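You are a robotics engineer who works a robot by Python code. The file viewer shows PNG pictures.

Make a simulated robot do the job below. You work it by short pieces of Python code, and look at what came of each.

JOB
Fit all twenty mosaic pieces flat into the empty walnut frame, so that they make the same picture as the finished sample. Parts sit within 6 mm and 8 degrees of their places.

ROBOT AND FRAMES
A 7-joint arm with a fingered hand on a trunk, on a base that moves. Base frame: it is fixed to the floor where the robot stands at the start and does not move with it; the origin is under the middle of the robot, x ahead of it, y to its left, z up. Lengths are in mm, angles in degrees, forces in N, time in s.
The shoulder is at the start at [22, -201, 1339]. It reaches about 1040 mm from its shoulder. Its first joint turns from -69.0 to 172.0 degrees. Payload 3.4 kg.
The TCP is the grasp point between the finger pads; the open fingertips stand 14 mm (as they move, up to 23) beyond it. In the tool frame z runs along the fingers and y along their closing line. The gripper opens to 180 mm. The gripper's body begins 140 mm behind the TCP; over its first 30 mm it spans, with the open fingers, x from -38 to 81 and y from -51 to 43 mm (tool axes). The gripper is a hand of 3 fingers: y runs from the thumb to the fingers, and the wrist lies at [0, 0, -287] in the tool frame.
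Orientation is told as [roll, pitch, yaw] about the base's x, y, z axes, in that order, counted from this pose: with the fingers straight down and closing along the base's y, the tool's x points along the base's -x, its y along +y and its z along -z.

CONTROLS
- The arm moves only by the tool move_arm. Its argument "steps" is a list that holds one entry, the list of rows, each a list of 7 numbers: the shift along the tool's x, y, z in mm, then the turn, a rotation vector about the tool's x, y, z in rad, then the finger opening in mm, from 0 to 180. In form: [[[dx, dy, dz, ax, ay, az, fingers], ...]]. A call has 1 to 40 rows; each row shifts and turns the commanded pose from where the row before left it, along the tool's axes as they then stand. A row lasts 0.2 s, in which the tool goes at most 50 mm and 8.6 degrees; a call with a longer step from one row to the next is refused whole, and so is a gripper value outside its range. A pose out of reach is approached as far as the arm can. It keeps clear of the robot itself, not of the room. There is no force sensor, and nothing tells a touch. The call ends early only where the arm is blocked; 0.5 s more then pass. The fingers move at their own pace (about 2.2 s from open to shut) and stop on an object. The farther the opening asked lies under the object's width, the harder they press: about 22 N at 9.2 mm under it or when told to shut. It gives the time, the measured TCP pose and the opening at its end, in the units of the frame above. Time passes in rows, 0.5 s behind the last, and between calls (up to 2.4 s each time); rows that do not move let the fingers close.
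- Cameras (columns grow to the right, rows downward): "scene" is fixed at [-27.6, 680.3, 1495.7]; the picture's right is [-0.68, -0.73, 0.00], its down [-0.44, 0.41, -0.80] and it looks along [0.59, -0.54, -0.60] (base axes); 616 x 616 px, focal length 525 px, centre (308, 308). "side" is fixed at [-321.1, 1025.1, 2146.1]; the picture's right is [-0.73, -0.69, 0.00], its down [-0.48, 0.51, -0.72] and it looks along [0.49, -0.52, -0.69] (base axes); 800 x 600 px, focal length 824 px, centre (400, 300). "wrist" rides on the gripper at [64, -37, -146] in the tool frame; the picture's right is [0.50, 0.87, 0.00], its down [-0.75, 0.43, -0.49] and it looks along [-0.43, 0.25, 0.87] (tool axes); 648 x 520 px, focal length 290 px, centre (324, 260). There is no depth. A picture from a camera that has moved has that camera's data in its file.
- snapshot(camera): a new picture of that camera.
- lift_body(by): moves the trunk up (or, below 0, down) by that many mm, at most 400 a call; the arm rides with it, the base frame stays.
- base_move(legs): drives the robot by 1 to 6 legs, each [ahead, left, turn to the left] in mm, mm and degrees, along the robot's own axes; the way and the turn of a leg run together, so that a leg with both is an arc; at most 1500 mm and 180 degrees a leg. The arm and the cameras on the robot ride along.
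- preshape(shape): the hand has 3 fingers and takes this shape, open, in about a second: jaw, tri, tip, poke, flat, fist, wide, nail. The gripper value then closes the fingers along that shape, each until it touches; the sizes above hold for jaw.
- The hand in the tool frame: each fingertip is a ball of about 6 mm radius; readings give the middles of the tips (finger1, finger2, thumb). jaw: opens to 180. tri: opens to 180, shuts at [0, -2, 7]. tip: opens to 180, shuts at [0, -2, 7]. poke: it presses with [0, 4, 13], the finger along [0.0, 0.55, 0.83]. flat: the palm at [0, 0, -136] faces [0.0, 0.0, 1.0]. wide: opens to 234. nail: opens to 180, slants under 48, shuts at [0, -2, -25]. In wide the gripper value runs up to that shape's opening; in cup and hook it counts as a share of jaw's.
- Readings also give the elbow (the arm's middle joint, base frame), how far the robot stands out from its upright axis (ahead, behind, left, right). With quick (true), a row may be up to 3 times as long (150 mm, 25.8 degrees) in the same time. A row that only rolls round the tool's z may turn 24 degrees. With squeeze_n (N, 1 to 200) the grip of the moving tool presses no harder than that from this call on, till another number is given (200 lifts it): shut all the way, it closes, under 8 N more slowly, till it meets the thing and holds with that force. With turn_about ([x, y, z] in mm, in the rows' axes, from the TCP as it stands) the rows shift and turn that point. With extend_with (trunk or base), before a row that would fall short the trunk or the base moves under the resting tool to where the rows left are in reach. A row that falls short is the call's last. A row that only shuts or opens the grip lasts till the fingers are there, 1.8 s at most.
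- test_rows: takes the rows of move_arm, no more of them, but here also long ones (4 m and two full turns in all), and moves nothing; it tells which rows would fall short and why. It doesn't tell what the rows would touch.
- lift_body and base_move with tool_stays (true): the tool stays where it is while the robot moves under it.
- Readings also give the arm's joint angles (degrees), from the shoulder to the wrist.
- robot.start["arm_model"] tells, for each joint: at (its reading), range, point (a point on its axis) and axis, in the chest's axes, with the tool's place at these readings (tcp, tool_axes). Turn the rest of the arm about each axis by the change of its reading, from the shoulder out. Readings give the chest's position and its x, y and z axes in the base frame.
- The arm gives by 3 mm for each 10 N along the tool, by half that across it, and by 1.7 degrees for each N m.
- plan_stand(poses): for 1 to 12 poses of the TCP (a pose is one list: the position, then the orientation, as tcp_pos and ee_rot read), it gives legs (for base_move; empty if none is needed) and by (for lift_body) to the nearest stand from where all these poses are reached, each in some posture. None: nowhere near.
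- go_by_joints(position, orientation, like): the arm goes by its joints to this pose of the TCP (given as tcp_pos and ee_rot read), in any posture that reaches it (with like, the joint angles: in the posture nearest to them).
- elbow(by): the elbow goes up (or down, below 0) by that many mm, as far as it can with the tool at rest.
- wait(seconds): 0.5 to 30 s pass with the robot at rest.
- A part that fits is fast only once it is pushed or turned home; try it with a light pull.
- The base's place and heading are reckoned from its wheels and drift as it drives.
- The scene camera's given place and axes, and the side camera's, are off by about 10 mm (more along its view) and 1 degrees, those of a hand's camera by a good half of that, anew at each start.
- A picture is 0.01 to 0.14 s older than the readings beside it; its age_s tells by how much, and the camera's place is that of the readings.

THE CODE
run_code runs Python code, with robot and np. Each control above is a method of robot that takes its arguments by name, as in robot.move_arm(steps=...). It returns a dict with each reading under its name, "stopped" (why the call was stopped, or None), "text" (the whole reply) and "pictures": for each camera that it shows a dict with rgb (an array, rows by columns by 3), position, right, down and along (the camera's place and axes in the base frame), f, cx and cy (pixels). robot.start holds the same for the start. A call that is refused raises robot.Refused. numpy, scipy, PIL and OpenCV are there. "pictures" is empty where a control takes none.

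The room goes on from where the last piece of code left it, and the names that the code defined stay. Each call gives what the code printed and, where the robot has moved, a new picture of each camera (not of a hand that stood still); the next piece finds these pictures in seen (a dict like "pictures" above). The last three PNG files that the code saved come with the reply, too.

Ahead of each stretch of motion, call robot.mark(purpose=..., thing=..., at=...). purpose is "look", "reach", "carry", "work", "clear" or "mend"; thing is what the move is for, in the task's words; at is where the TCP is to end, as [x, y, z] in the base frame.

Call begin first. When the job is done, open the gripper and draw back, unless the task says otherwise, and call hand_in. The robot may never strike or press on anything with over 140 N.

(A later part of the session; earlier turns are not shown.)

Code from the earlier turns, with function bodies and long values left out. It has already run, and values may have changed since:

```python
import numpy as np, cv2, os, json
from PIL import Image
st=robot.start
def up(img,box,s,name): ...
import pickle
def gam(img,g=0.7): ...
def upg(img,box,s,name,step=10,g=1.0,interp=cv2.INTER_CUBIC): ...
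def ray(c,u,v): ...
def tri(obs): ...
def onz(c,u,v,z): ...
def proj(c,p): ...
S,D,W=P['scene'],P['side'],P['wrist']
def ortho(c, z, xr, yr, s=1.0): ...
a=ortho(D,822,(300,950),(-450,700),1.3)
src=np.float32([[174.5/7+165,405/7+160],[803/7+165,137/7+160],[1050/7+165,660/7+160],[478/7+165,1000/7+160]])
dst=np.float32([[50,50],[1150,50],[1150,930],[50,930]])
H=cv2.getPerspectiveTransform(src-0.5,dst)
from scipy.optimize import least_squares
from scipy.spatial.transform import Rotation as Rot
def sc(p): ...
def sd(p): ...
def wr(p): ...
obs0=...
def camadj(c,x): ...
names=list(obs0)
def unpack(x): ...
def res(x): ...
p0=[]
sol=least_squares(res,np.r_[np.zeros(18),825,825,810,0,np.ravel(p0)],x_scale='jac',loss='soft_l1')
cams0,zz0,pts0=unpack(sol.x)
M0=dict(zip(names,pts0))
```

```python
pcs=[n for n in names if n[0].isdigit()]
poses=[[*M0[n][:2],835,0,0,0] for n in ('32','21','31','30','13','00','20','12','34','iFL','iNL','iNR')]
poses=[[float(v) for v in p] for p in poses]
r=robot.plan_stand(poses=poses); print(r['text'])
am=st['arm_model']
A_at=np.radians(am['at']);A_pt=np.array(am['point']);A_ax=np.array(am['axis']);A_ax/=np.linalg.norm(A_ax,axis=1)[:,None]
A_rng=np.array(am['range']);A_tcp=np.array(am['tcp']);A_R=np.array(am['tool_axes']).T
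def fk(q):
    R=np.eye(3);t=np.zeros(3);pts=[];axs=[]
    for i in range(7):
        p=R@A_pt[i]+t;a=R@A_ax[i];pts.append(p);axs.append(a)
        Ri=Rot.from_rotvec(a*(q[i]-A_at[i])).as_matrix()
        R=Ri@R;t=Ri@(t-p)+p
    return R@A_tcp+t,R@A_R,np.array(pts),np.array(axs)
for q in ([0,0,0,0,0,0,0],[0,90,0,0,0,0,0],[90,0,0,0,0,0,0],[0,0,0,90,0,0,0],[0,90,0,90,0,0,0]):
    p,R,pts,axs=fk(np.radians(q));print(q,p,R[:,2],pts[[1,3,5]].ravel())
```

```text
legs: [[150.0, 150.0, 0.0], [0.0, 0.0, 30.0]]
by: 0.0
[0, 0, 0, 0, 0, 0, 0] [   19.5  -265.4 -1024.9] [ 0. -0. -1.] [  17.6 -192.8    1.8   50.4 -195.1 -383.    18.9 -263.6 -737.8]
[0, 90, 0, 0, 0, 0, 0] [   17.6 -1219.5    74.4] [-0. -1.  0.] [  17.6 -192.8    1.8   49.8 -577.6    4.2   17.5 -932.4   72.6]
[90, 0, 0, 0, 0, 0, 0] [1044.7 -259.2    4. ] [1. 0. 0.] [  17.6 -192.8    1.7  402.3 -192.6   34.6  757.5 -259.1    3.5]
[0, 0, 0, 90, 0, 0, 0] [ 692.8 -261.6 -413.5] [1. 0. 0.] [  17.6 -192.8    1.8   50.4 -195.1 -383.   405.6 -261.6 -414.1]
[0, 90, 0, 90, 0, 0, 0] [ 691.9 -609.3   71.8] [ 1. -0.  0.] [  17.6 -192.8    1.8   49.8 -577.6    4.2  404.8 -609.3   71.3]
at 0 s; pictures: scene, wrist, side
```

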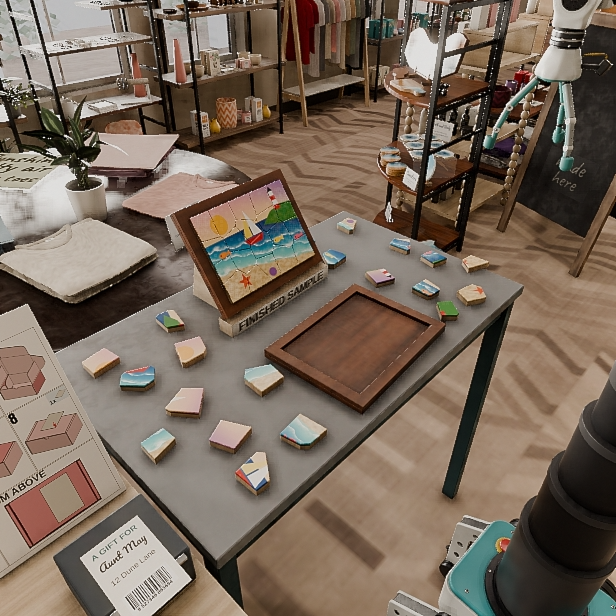

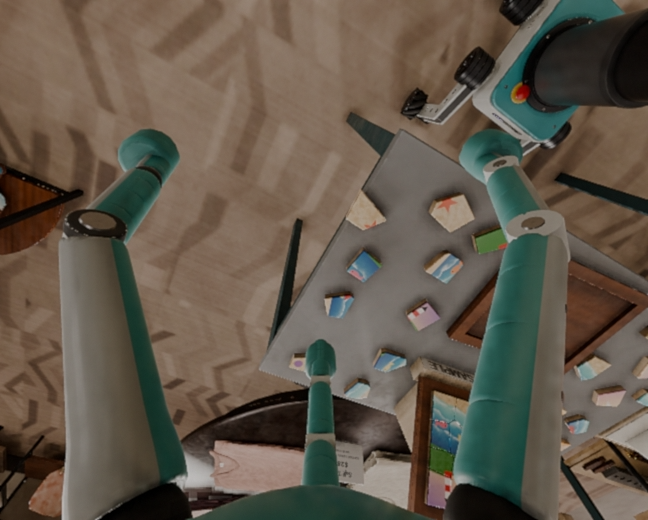

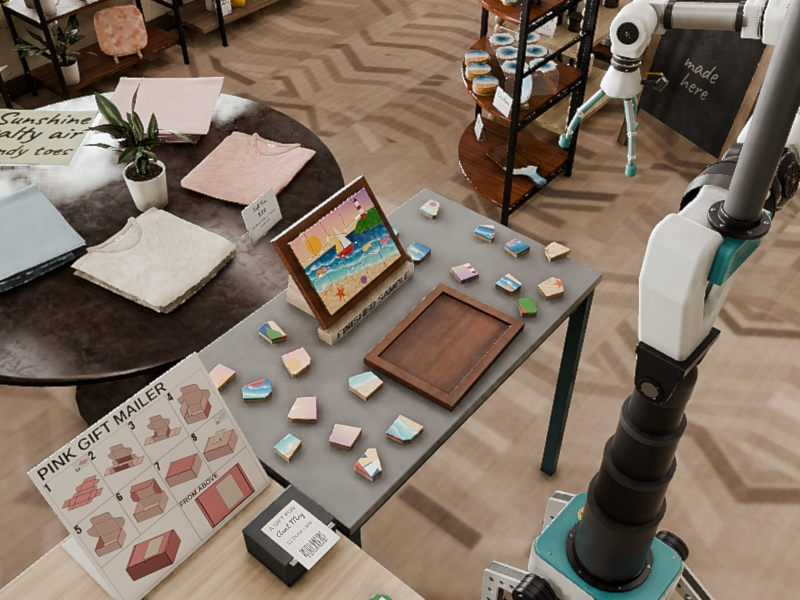

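```python
R0=np.diag([-1.,1,-1])
def Rz(d): return Rot.from_euler('z',d,degrees=True).as_matrix()
def toolR(rpy): return Rot.from_euler('xyz',rpy,degrees=True).as_matrix()@R0
def ik(p,R,q0,qref=None,it=60):
    q=np.array(q0,float)
    lo,hi=np.radians(A_rng).T
    for k in range(it):
        pp,RR,pts,axs=fk(q)
        e=np.r_[p-pp,200*Rot.from_matrix(R@RR.T).as_rotvec()]
        J=np.vstack([np.cross(axs,pp-pts).T,200*axs.T])
        Jp=J.T@np.linalg.inv(J@J.T+25*np.eye(6))
        dq=Jp@e
        mid=(lo+hi)/2;h=(hi-lo)/2;u=(q-mid)/h;u[6]=0
        if k<it-10: dq+=(np.eye(7)-Jp@J)@(-0.3*u**3)
        dq*=min(1,0.3/np.abs(dq).max())
        q[:6]=np.clip(q[:6]+dq[:6],lo[:6],hi[:6]);q[6]+=dq[6]
    return q,np.linalg.norm(e)
tg={n:(*M0[n][:2],832) for n in ('32','21','31','30','00','13','20','12','34')}
tg.update({'fNR':(402,-48,832),'fNL':(380,150,832),'fNRu':(402,-48,890),'fNLu':(380,150,890),'fFR':(538,-28,832)})
for sh,hd,hz in (((205,55),30,1340),((205,55),45,1340),((205,55),60,1340),((190,55),45,1300)):
    b=np.array([*sh,0])-Rz(hd)@[20,-197,0]
    print('base',b,hd,hz)
    for n,p in tg.items():
        pc=Rz(-hd)@(np.array(p)-b)-[0,0,hz]
        q,e=ik(pc,Rz(-hd)@toolR([0,0,90]),np.radians([20,70,10,90,-60,70,60]))
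        el=Rz(hd)@fk(q)[2][3]+b+[0,0,hz]
        print('  ',n,np.degrees(q).round(0),round(e,1),el.round(0))
print('outrigger',onz(cams0[2],414,103,30),onz(cams0[2],405,112,30),onz(cams0[1],492,590,60),onz(cams0[0],392,605,80))
print('sign',tri([(cams0[0],27,304),(cams0[1],197,351)]),tri([(cams0[0],126,490),(cams0[1],269,483)]))
```

```text
base [ 89.2 215.6   0. ] 30 1340
   32 [ 43.  71. -66.  27. -77.  69. -20.] 0.0 [ 476. -194. 1242.]
   21 [ 49.  70. -70.  47. -87.  68.   3.] 0.0 [ 488. -184. 1249.]
   31 [ -56.   35.   64.   88. -117.   85.  -20.] 0.0 [ 114. -274. 1164.]
   30 [ -59.   22.   61.  113. -122.   87.   -7.] 0.0 [  38. -237. 1152.]
   00 [ 72.  15. -91.  34. -94.  73.  50.] 0.0 [ 549.  178. 1228.]
   13 [ 70.  39. -90.  57. -96.  71.  49.] 0.0 [ 570.   21. 1235.]
   20 [  74.   20. -100.   80. -103.   72.   94.] 0.0 [ 560.  147. 1233.]
   12 [  72.   23. -105.  108. -113.   75.  120.] 0.0 [ 562.  126. 1223.]
   34 [  64.   40.  -99.  122. -121.   79.  117.] 0.0 [ 557.    3. 1202.]
   fNR [ -58.   40.   36.  131. -128.   85.   35.] 0.0 [ 138. -284. 1172.]
   fNL [  33.   67.  -72.  135. -129.   80.   97.] 0.0 [ 464. -188. 1202.]
   fNRu [ -58.   39.   46.  137. -122.   93.   35.] 0.0 [ 133. -284. 1174.]
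   fNLu [  42.   70.  -72.  140. -121.   84.   99.] 0.0 [ 475. -190. 1231.]
   fFR [ -44.   69.   21.  113. -114.   74.   45.] 0.0 [ 324. -291. 1232.]
base [ 51.6 180.2   0. ] 45 1340
   32 [  1.  81. -44.  29. -54.  63. -21.] 0.0 [ 485. -193. 1264.]
   21 [ 19.  82. -50.  47. -73.  62.   2.] 0.0 [ 499. -180. 1276.]
   31 [ -61.   22.   73.   88. -117.   85.  -19.] 0.0 [ 113. -276. 1165.]
   30 [ -62.   10.   68.  113. -122.   87.   -6.] 0.0 [  38. -240. 1155.]
   00 [ 71.  29. -88.  33. -93.  72.  49.] 0.0 [ 549.  180. 1230.]
   13 [ 65.  52. -84.  57. -95.  71.  49.] 0.0 [ 571.   22. 1239.]
   20 [  72.   34.  -95.   80. -103.   72.   94.] 0.0 [ 560.  147. 1234.]
   12 [  69.   37.  -98.  107. -113.   75.  120.] 0.0 [ 561.  124. 1221.]
   34 [  57.   53.  -89.  122. -121.   79.  117.] 0.0 [ 557.    4. 1204.]
   fNR [ -61.   25.   46.  132. -129.   87.   33.] 0.0 [ 130. -277. 1160.]
   fNL [  19.   76.  -58.  134. -127.   73.  104.] 0.0 [ 499. -165. 1239.]
   fNRu [ -62.   25.   54.  137. -123.   95.   34.] 0.0 [ 130. -281. 1166.]
   fNLu [  22.   81.  -54.  140. -120.   78.  104.] 0.0 [ 502. -173. 1269.]
   fFR [ -52.   48.   40.  113. -120.   84.   39.] 0.0 [ 291. -280. 1175.]
base [ 24.4 136.2   0. ] 60 1340
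   32 [-47.  67.  38.  27. -87.  71. -19.] 0.0 [ 473. -196. 1233.]
   21 [-42.  68.  35.  47. -95.  72.   3.] 0.0 [ 481. -185. 1231.]
   31 [ -64.    9.   79.   88. -116.   84.  -19.] 0.0 [ 113. -281. 1172.]
   30 [ -64.   -3.   74.  113. -121.   85.   -5.] 0.0 [  39. -247. 1164.]
   00 [ 68.  43. -84.  33. -91.  72.  49.] 0.0 [ 548.  181. 1232.]
   13 [ 56.  66. -75.  57. -92.  69.  49.] 0.0 [ 573.   24. 1246.]
   20 [  67.   48.  -89.   80. -102.   72.   94.] 0.0 [ 560.  147. 1235.]
   12 [  63.   51.  -90.  107. -113.   75.  120.] 0.0 [ 560.  124. 1221.]
   34 [  46.   65.  -77.  122. -120.   77.  118.] 0.0 [ 562.   11. 1215.]
   fNR [ -64.   12.   53.  132. -129.   87.   34.] 0.0 [ 132. -279. 1161.]
   fNL [   5.   86.  -48.  134. -126.   63.  114.] 0.0 [ 544. -114. 1296.]
   fNRu [ -64.   12.   61.  137. -123.   94.   35.] 0.0 [ 133. -283. 1168.]
   fNLu [ -48.   72.   20.  140. -120.   81.  102.] 0.0 [ 489. -183. 1247.]
   fFR [ -56.   33.   52.  114. -122.   87.   37.] 0.0 [ 281. -274. 1156.]
base [ 36.6 180.2   0. ] 45 1300
   32 [  7.  83. -46.  28. -57.  67. -21.] 0.0 [ 476. -191. 1241.]
   21 [ 24.  83. -50.  46. -75.  67.   2.] 0.0 [ 487. -179. 1249.]
   31 [ -62.   24.   77.   90. -116.   90.  -18.] 0.0 [ 109. -284. 1135.]
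   30 [ -63.   12.   72.  115. -119.   92.   -4.] 0.0 [  37. -252. 1123.]
   00 [ 74.  30. -89.  33. -92.  75.  48.] 0.0 [ 540.  179. 1210.]
   13 [ 70.  53. -85.  57. -94.  74.  48.] 0.0 [ 561.   21. 1218.]
   20 [  75.   36.  -95.   82. -100.   75.   92.] 0.0 [ 553.  141. 1217.]
   12 [  73.   39.  -98.  110. -108.   77.  118.] 0.0 [ 555.  116. 1208.]
   34 [  62.   56.  -89.  124. -115.   81.  115.] 0.0 [ 550.   -4. 1190.]
   fNR [ -61.   27.   52.  134. -124.   92.   34.] 0.0 [ 131. -282. 1124.]
   fNL [  21.   80.  -54.  136. -121.   75.  102.] 0.0 [ 486. -174. 1227.]
   fNRu [ -61.   29.   61.  138. -117.  100.   36.] 0.0 [ 141. -288. 1132.]
   fNLu [  23.   84.  -47.  141. -112.   79.  102.] 0.0 [ 486. -182. 1256.]
   fFR [ -51.   49.   45.  114. -117.   89.   39.] 0.0 [ 285. -280. 1140.]
outrigger [ 206.  -179.9   30. ] [ 246.5 -190.1   30. ] [225.4 100.7  60. ] [250.4  88.7  80. ]
sign (array([ 614.7,  561.5, 1081.4]), [1.5, 1.5]) (array([479.2, 552.6, 804. ]), [0.8, 0.8])
at 0 s; pictures: none, as the robot has not moved
```

```python
LOG=[]
def rec(r,tag,pic=True):
    e={k:v for k,v in r.items() if k not in('pictures','text')}; e['tag']=tag
    pics=r.get('pictures') or {}
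    if pic and 'wrist' not in pics: pics=dict(pics); pics.update(robot.snapshot(camera='wrist')['pictures'])
    e['pics']=pics; LOG.append(e)
    pickle.dump(e,open('log_%03d.pkl'%(len(LOG)-1),'wb'))
    print(len(LOG)-1,tag,'t',r.get('t'),'pos',r.get('tcp_pos'),'rot',r.get('ee_rot'),'gap',r.get('finger_gap'),'stopped',r.get('stopped'),'q',r.get('joint angles'))
    return e
rec(st,'start')
robot.mark(purpose='reach',thing='mosaic pieces',at=[670,79,1101])
r=robot.base_move(legs=[[61,92,17.5]])
print(r['text'])
e=rec(r,'base1')
```

```text
0 start t 0.0 pos [423.7, -456.9, 1101.1] rot [0.0, 0.0, 0.0] gap 179.7 stopped None q [-17.3, 107.8, 10.8, 100.6, -74.8, 79.7, 103.7]
t: 2.0
tcp_pos: [585.3, -209.4, 1101.1]
ee_rot: [0.0, 0.1, 17.4]
finger_gap: 179.7
shape: jaw
fingertips: [[83.2, 48.6, 6.1], [-83.3, 48.1, 7.4], [0.0, -94.9, 6.7]]
joint angles: [-17.3, 107.9, 10.8, 100.6, -74.7, 79.7, 103.7]
elbow: [295.7, -415.2, 1446.8]
trunk travel left (down, up): [-445.0, 97.0]
robot x, y, heading: [46.4, 101.2, 17.3]
stands out: [516.0, 288.0, 269.0, 648.0]
chest position: [51.4, 93.8, 1338.7]
chest axes: [[0.9545, 0.2983, -0.0071], [-0.2982, 0.9545, 0.0058], [0.0085, -0.0034, 1.0]]
1 base1 t 2.0 pos [585.3, -209.4, 1101.1] rot [0.0, 0.1, 17.4] gap 179.7 stopped None q [-17.3, 107.9, 10.8, 100.6, -74.7, 79.7, 103.7]
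at 2 s; pictures: scene, wrist, side
```

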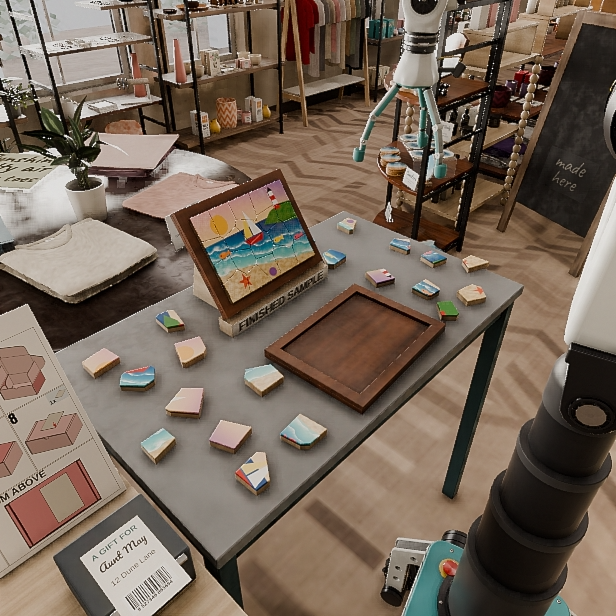

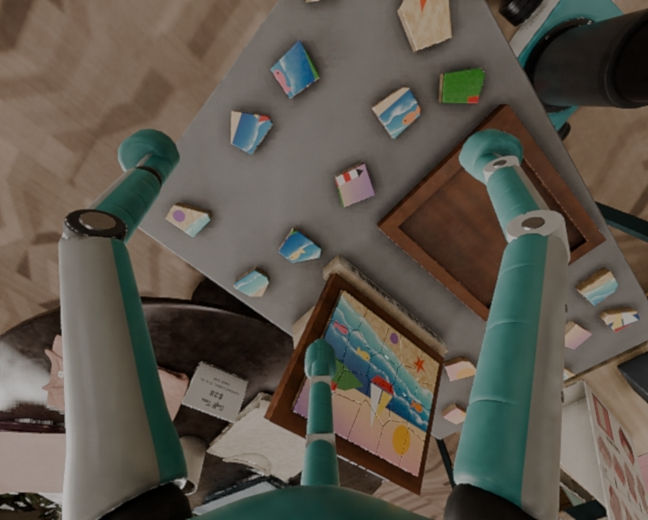

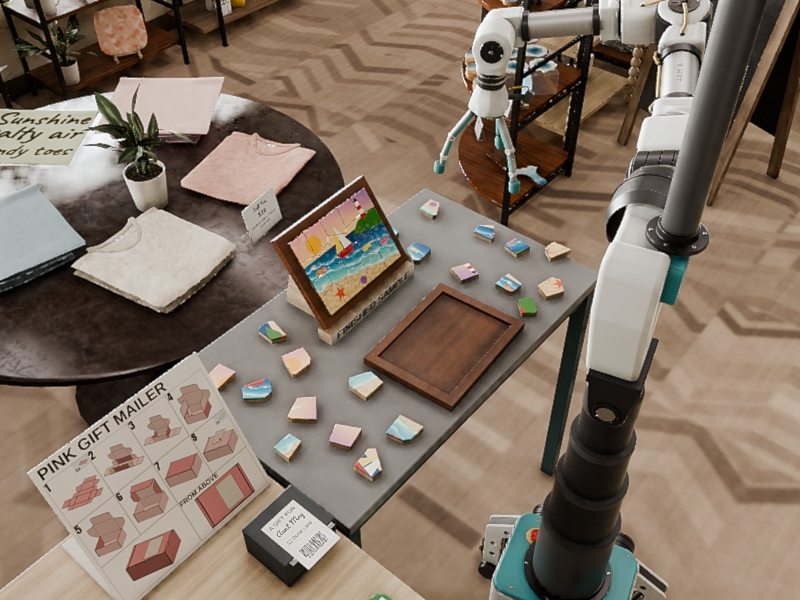

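```python
r=robot.base_move(legs=[[48,97,17.5]])
print(r['text'])
e=rec(r,'base2')
```

```text
t: 4.1
tcp_pos: [654.1, 74.7, 1101.3]
ee_rot: [-0.1, 0.1, 34.9]
finger_gap: 179.7
shape: jaw
fingertips: [[83.2, 48.6, 6.1], [-83.3, 48.1, 7.4], [0.0, -94.9, 6.7]]
joint angles: [-17.3, 107.9, 10.8, 100.6, -74.7, 79.7, 103.7]
elbow: [442.1, -202.0, 1446.1]
trunk travel left (down, up): [-445.0, 97.0]
robot x, y, heading: [46.4, 203.7, 34.9]
stands out: [516.0, 285.0, 253.0, 647.0]
chest position: [52.5, 203.3, 1337.9]
chest axes: [[0.8209, 0.571, -0.0071], [-0.571, 0.8209, 0.0057], [0.0091, -0.0007, 1.0]]
2 base2 t 4.1 pos [654.1, 74.7, 1101.3] rot [-0.1, 0.1, 34.9] gap 179.7 stopped None q [-17.3, 107.9, 10.8, 100.6, -74.7, 79.7, 103.7]
at 4 s; pictures: scene, wrist, side
```

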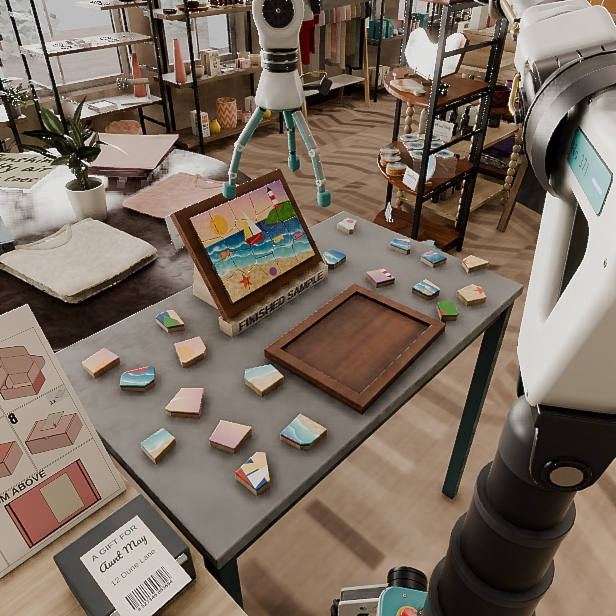

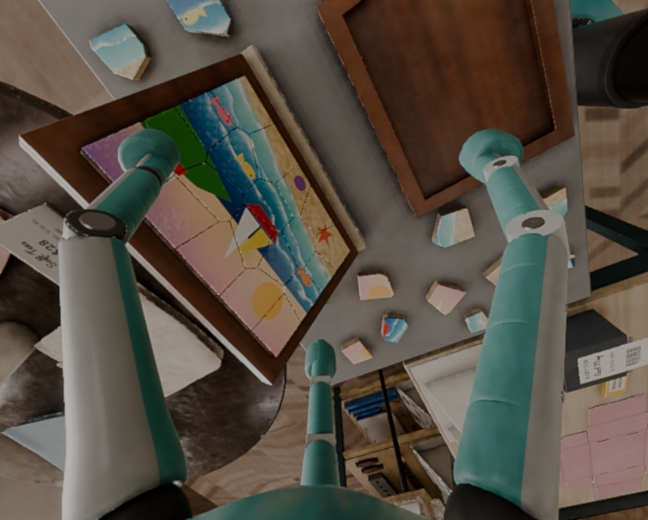

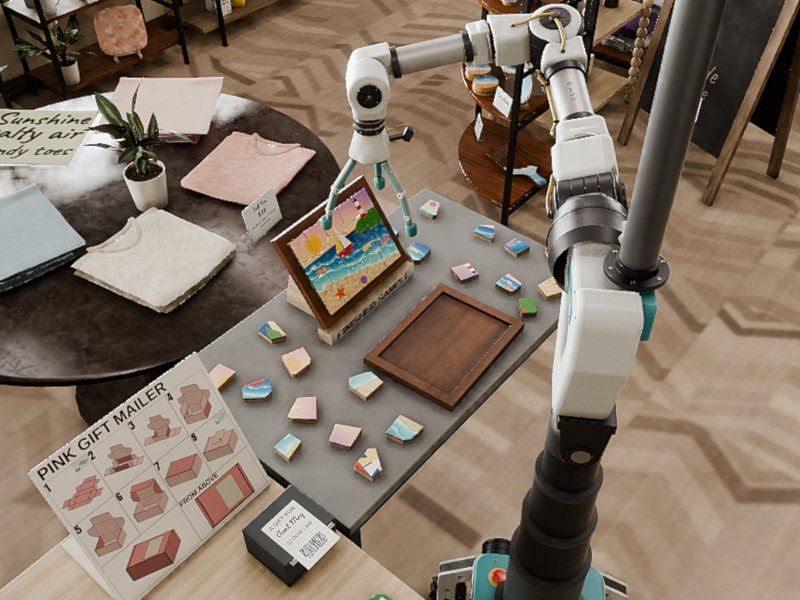

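```python
W1=LOG[1]['pics']['wrist'];W2=LOG[2]['pics']['wrist']
upg(W2['rgb'],(10,30,380,400),4,'a.png',g=0.65)
upg(W1['rgb'],(250,250,460,500),5,'b.png',g=0.65)
upg(W1['rgb'],(140,0,520,320),4,'c.png',g=0.65)
for e in LOG:
    w=e['pics']['wrist'];R=toolR(e['ee_rot']);print(R.T@(w['position']-e['tcp_pos']),np.round(R.T@np.array([w['right'],w['down'],w['along']]).T,4).tolist(),w['f'])
```

```text
[  63.4  -35.8 -146.3] [[0.4984, -0.7546, -0.4268], [0.867, 0.4335, 0.2457], [-0.0003, -0.4926, 0.8703]] 289.6
[  63.5  -37.1 -146.4] [[0.4997, -0.7545, -0.4255], [0.8662, 0.4351, 0.2458], [-0.0002, -0.4913, 0.871]] 289.6
[  64.2  -35.4 -144.9] [[0.4999, -0.7534, -0.427], [0.866, 0.4334, 0.2495], [-0.0029, -0.4946, 0.8691]] 289.6
at 4 s; pictures: a.png, b.png, c.png
```

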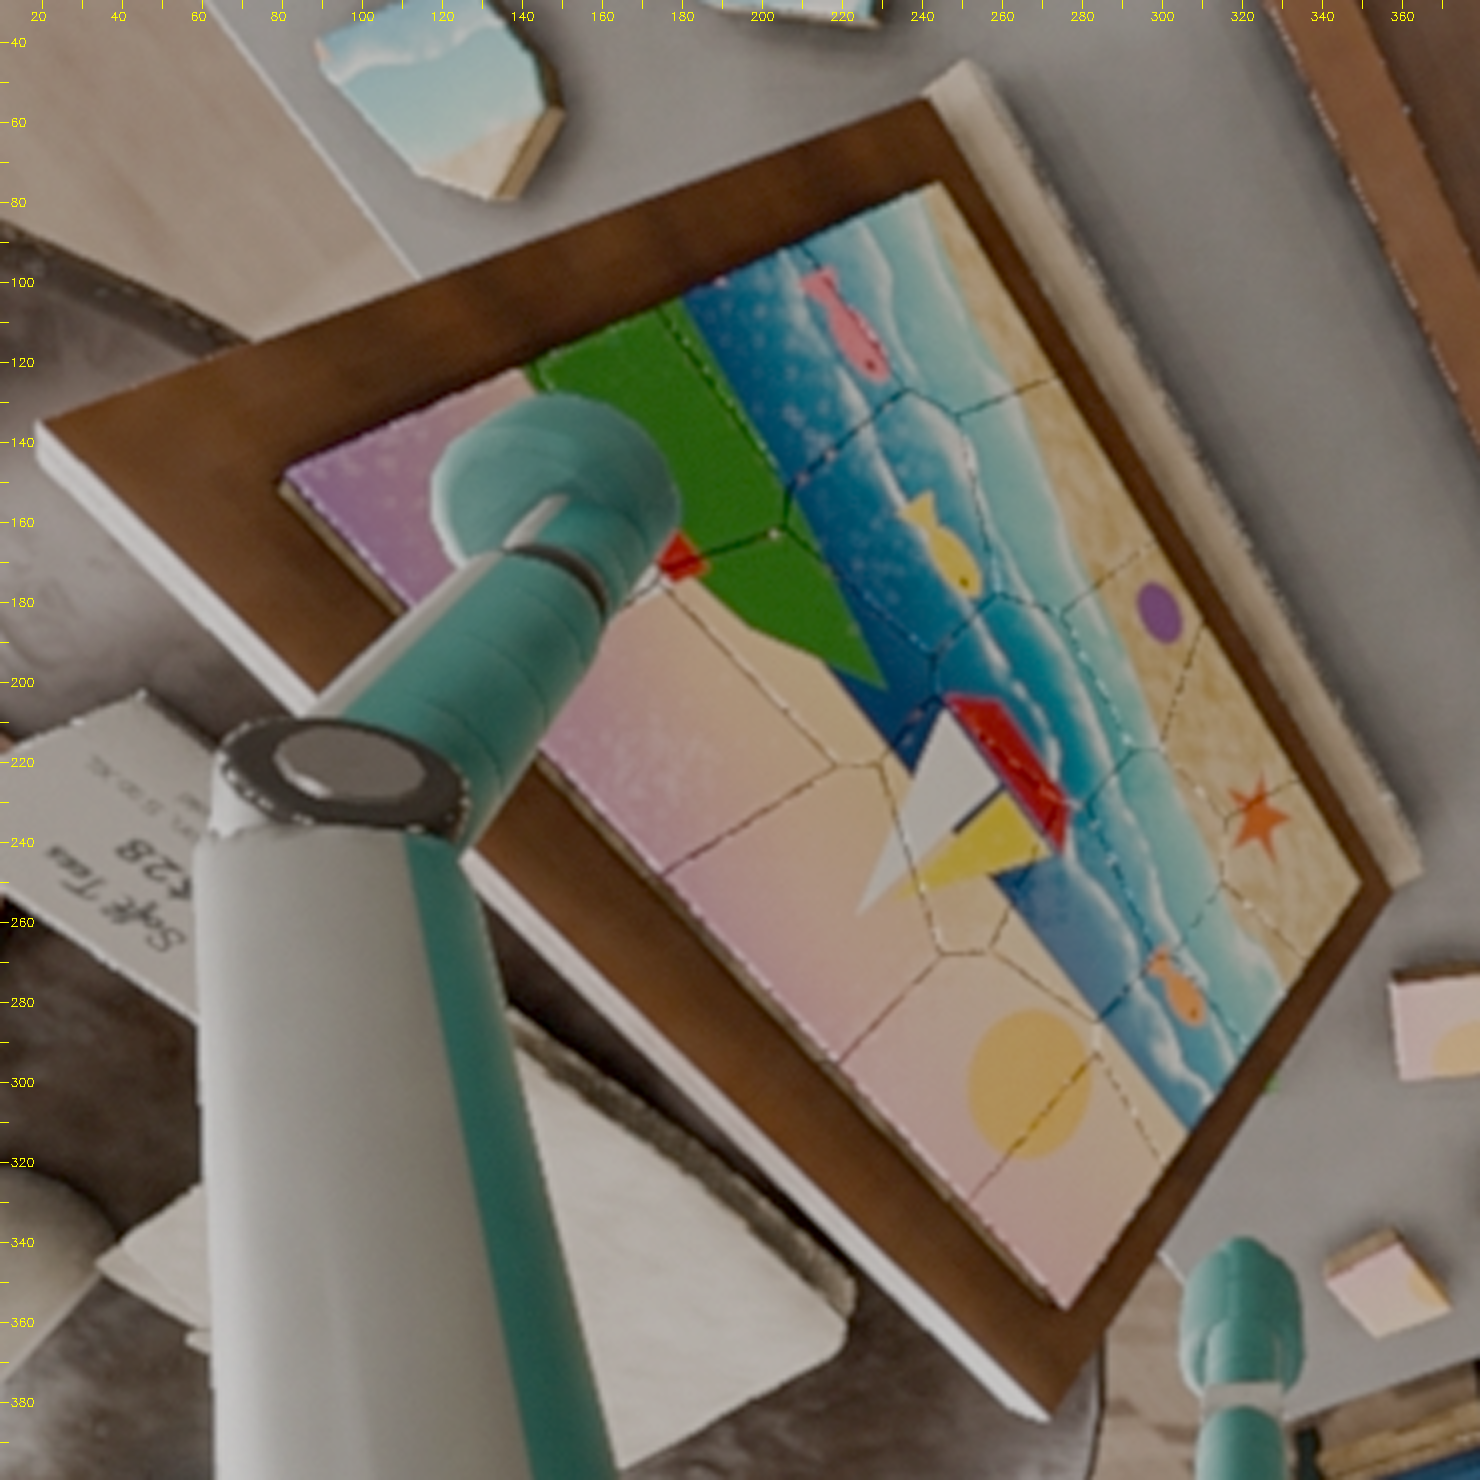

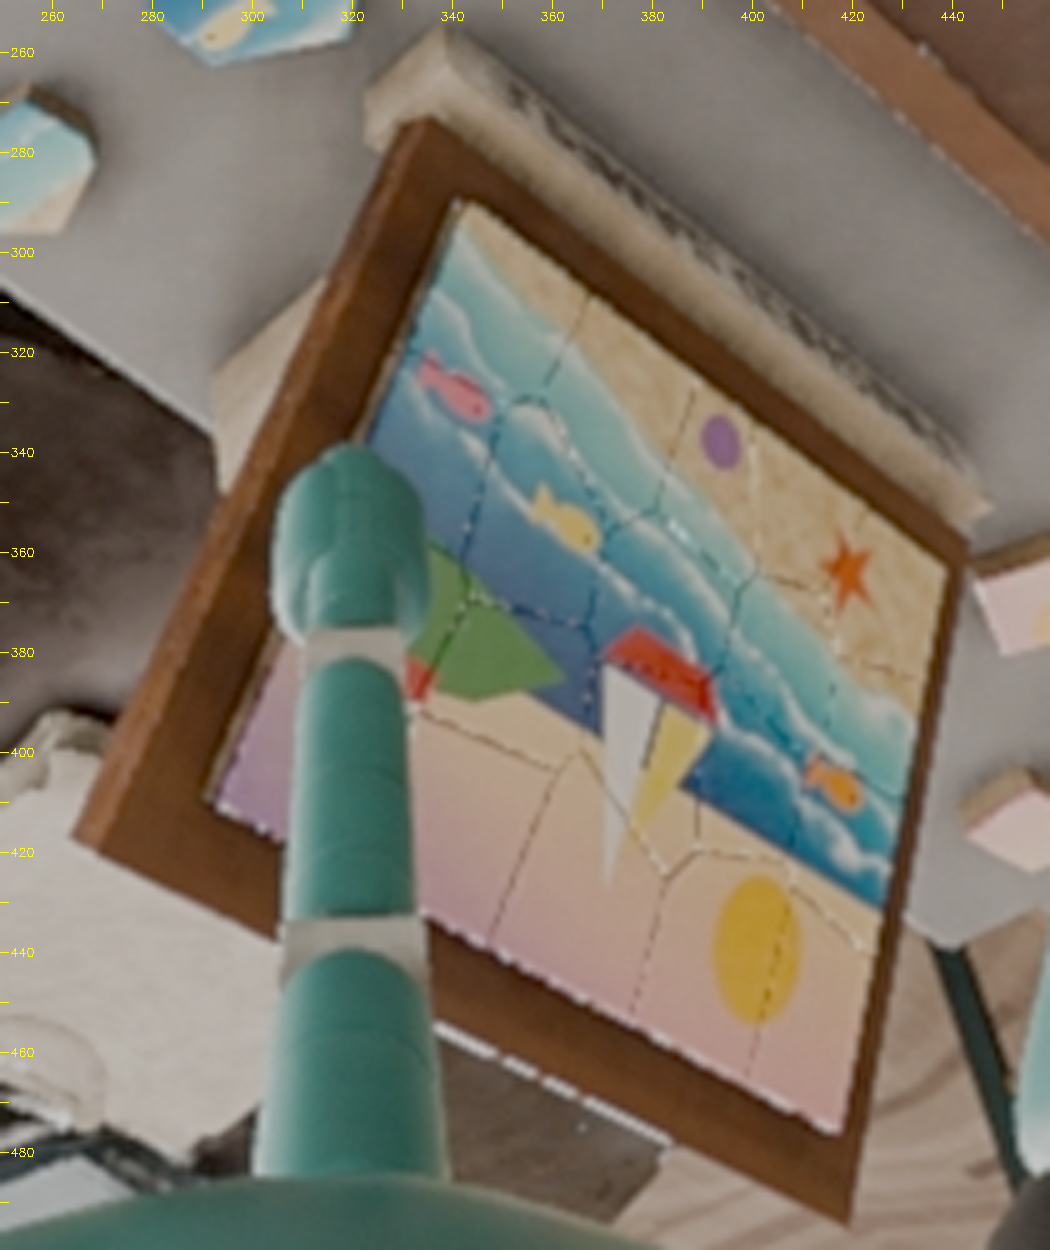

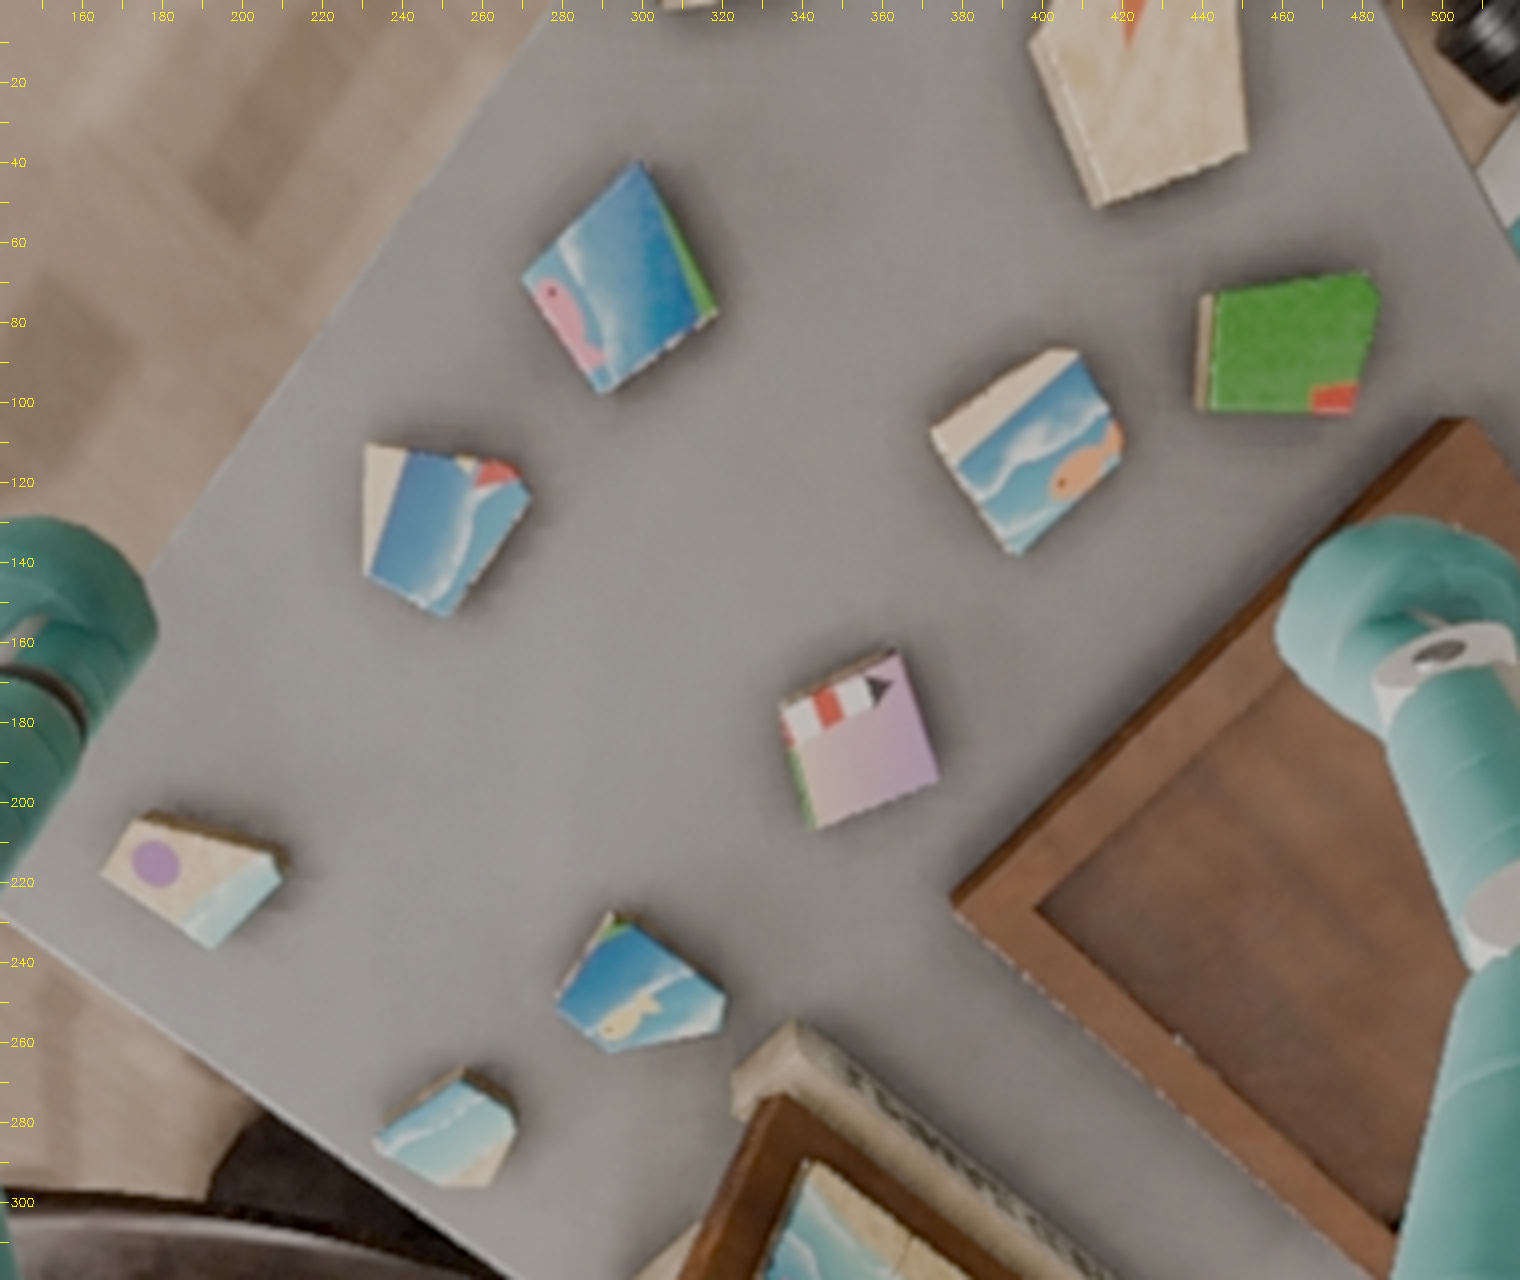

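```python
PW,PH=245.,180.
def Hs(c4,W=PW,Hh=PH):  # picture coords (u right, v down; mm) -> pixel (continuous)
    return cv2.getPerspectiveTransform(np.float32([[0,0],[W,0],[W,Hh],[0,Hh]]),np.float32(c4))
c2=np.array([(1068,1308),(285,472),(940,182),(1362,884)])/4+[10,30]
c1=np.array([(840,1135),(212,802),(468,203),(948,568)])/5+[250,250]
cS=np.array([[174.5/7+165,405/7+160],[803/7+165,137/7+160],[1050/7+165,660/7+160],[478/7+165,1000/7+160]])
def rectH(img,H,s=6,m=8,g=0.7):
    us=(np.arange(int((PW+2*m)*s))+.5)/s-m;vs=(np.arange(int((PH+2*m)*s))+.5)/s-m
    U,V=np.meshgrid(us,vs);q=cv2.perspectiveTransform(np.stack([U,V],-1).astype(np.float32),H)-0.5
    return cv2.remap(gam(img,g),q[...,0],q[...,1],cv2.INTER_CUBIC)
for nm,c,img in (('a.png',c2,W2['rgb']),('b.png',c1,W1['rgb'])):
    a=rectH(img,Hs(c))
    Image.fromarray(a).save(nm)
```

```text
at 4 s; pictures: a.png, b.png
```

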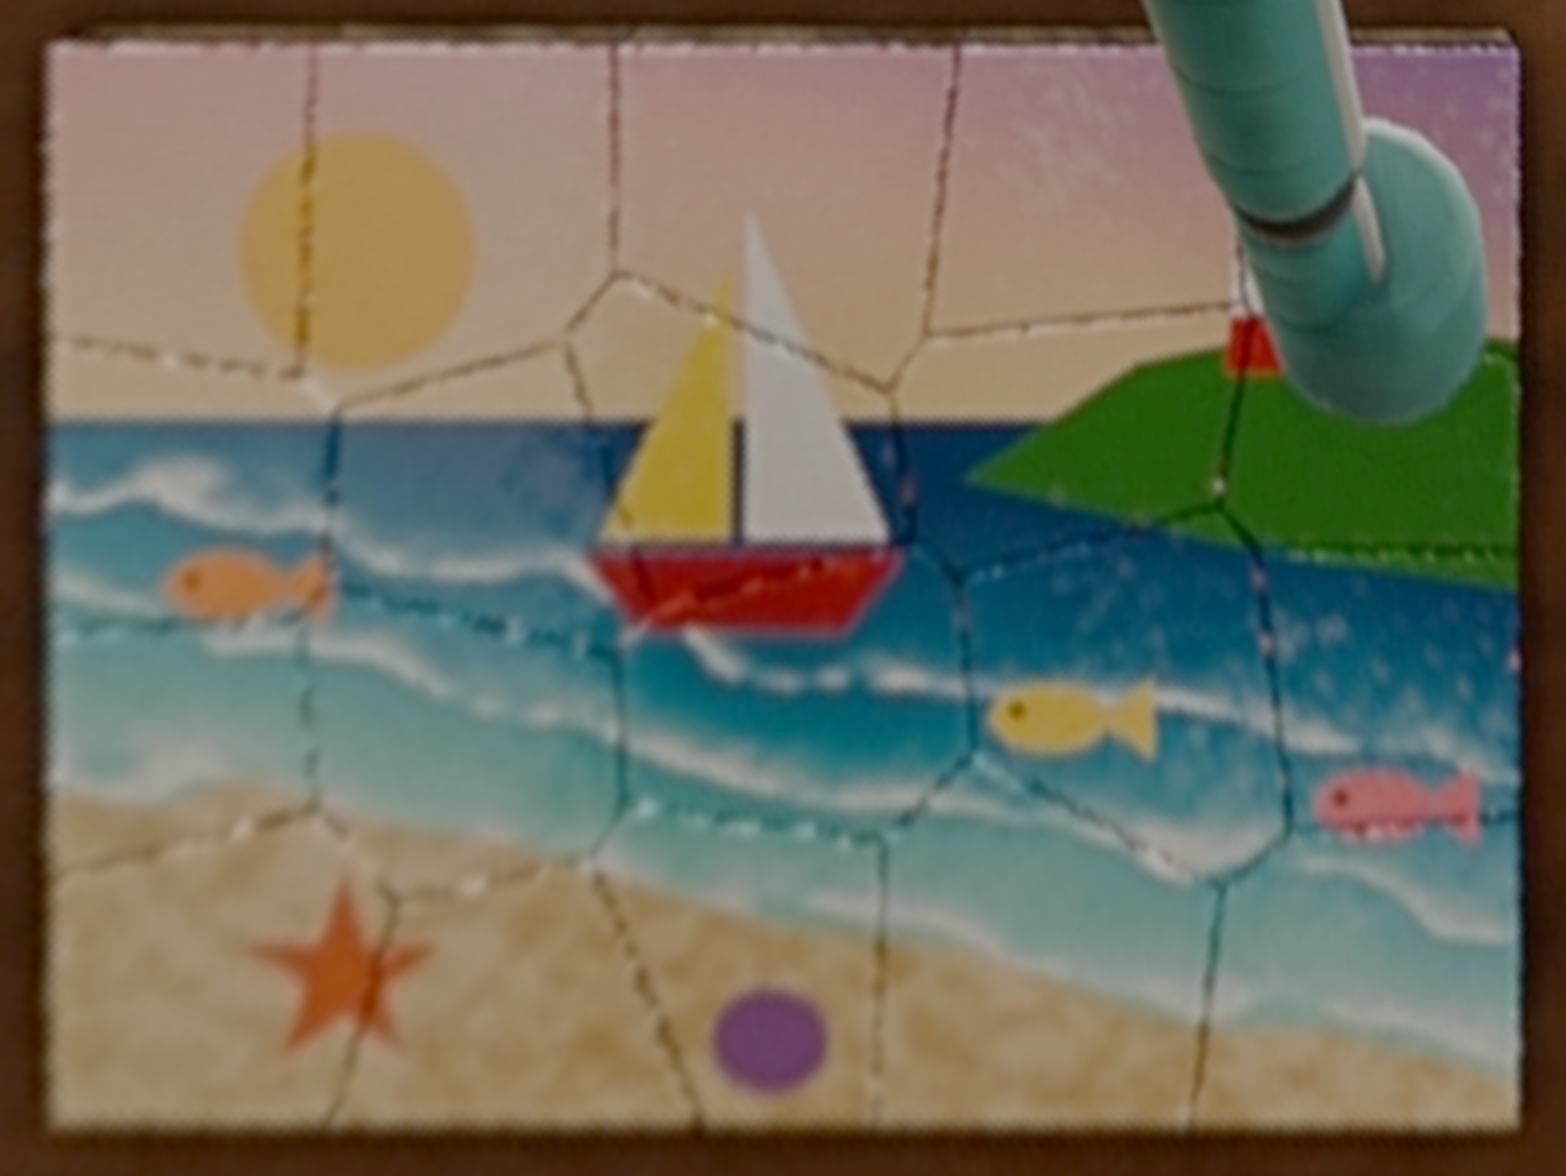

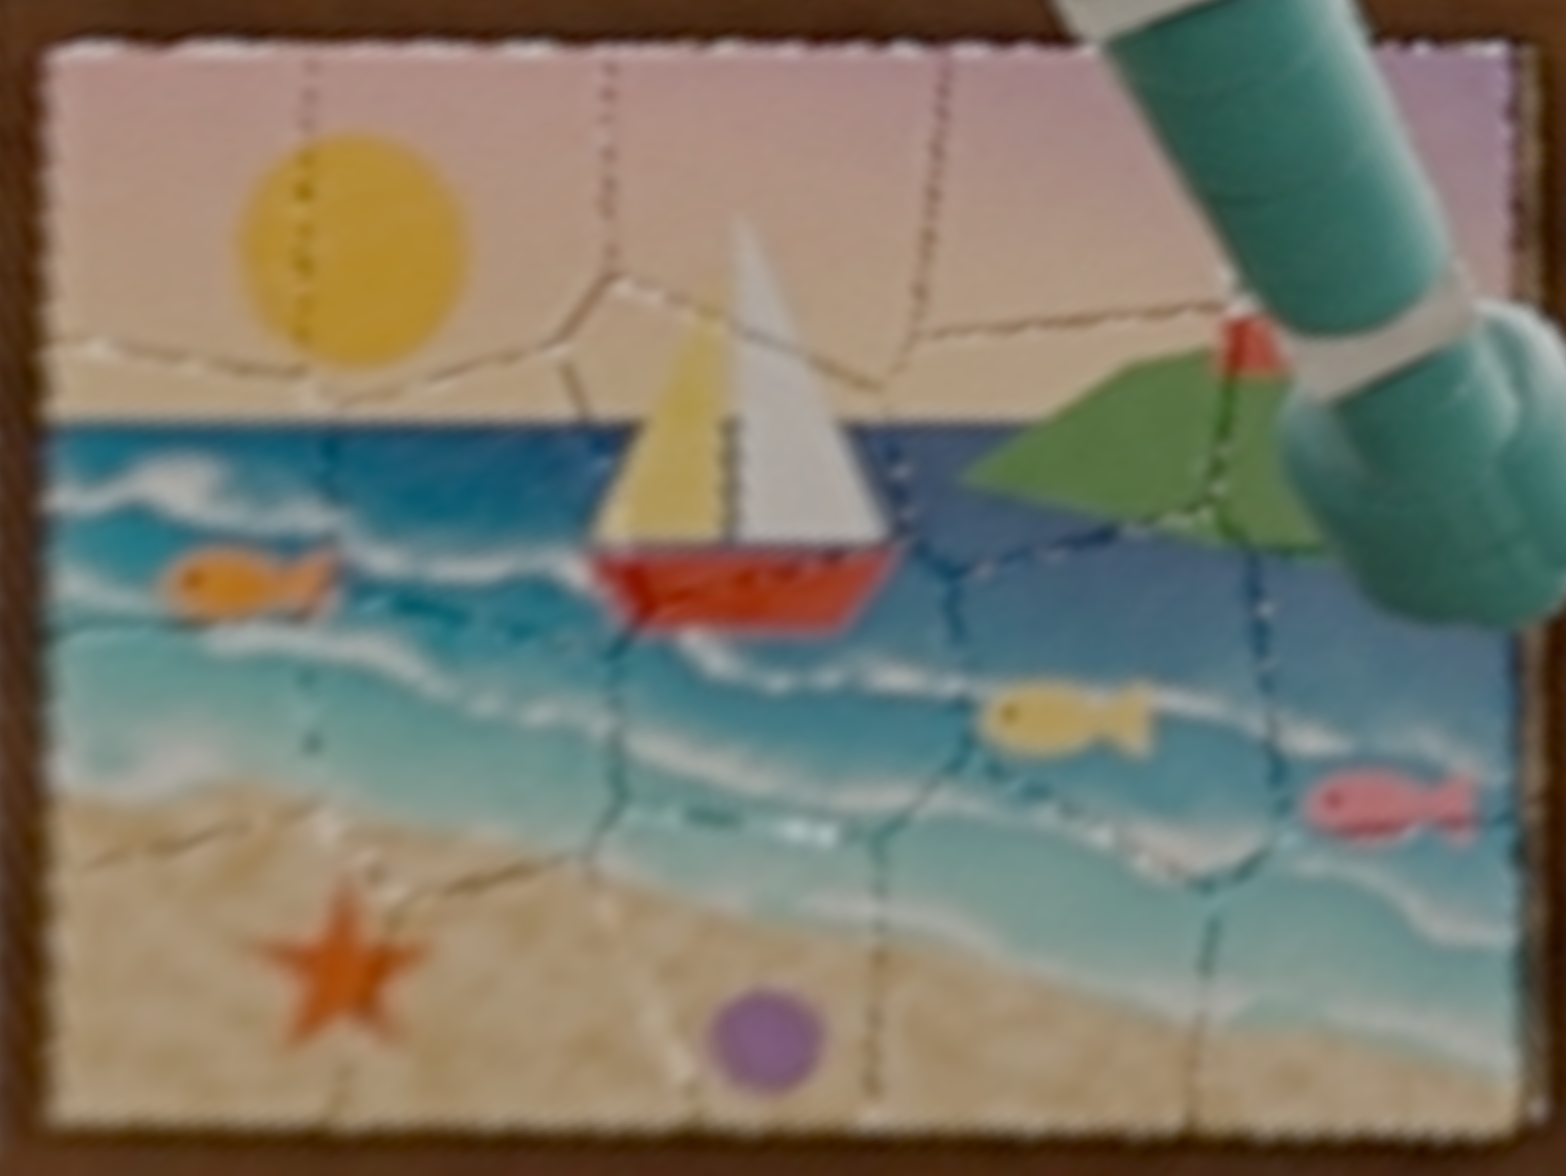

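```python
VX={'TL':(48,48),'TR':(1518,48),'BR':(1518,1128),'BL':(48,1128),'T1':(315,48),'T2':(614,48),'T3':(958,48),'T4':(1233,48),
'L1':(48,341),'L2':(48,634),'L3':(48,879),'R1':(1518,350),'R2':(1518,551),'R3':(1518,817),'B1':(331,1128),'B2':(701,1128),'B3':(875,1128),'B4':(1192,1128),
'a':(301,376),'b':(336,408),'c':(566,341),'d':(618,272),'e':(891,391),'f':(926,337),'g':(1243,303),'h':(1249,312),'i':(1218,503),'j':(1256,548),'k':(958,579),'l':(912,537),
'm':(648,612),'n':(617,655),'o':(326,591),'p':(303,612),'q':(316,805),'r':(395,903),'s':(591,860),'t':(625,806),'u':(885,838),'v':(973,757),'w':(1222,888),'x':(1290,831)}
VX={k:(np.array(v)-48)/6 for k,v in VX.items()}
CELL={k:v.split() for k,v in {'00':'TL T1 a L1','01':'T1 T2 d c b a','02':'T2 T3 f e d','03':'T3 T4 g f','04':'T4 TR R1 h g','10':'L1 a b o p L2','11':'b c m n o','12':'c d e l m','13':'e f g h i k l','14':'h R1 R2 j i',
'20':'L2 p q L3','21':'p o n t s r q','22':'m l k v u t n','23':'k i j x w v','24':'j R2 R3 x','30':'L3 q r B1 BL','31':'r s B2 B1','32':'s t u B3 B2','33':'u v w B4 B3','34':'w x R3 BR B4'}.items()}
IDS=sorted(CELL)
EDG={}
for c,vs in CELL.items():
    for a,b in zip(vs,vs[1:]+vs[:1]): EDG.setdefault(tuple(sorted((a,b))),[]).append(c)
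def vres(x):
    s=dict(zip(IDS,x[:40].reshape(-1,2)));k=np.array([1,x[40]]);r=[]
    for (a,b),cs in EDG.items():
        if len(cs)==2:
            s1,s2=s[cs[0]],s[cs[1]];n=(s2-s1)/np.linalg.norm(s2-s1)
            r+=[(VX[v]*k-(s1+s2)/2)@n for v in (a,b)]
    return np.array(r)
x0=np.r_[np.ravel([np.mean([VX[v] for v in CELL[c]],0) for c in IDS]),1]
sol=least_squares(vres,x0)
print(np.std(sol.fun),np.abs(sol.fun).max(),sol.x[40]);print(sol.x[:40].reshape(4,5,2))
SEED0=sol.x[:40].reshape(-1,2)/[1,sol.x[40]]
```

```text
0.23451262704649678 0.6337725876116345 0.9872001552403686
[[[ 24.3  27.4]
  [ 62.   28.9]
  [127.9  28.1]
  [168.5  32.5]
  [229.1  29.2]]

 [[ 17.5  74.5]
  [ 76.1  77.6]
  [111.2  66.8]
  [171.   57.2]
  [223.8  65.7]]

 [[ 20.  115. ]
  [ 68.3 112.2]
  [122.8 108.9]
  [183.7 103.3]
  [223.5  98.8]]

 [[ 28.2 145.8]
  [ 80.  161.9]
  [118.1 146.4]
  [160.  148.2]
  [227.5 156.7]]]
at 4 s; pictures: none, as the robot has not moved
```

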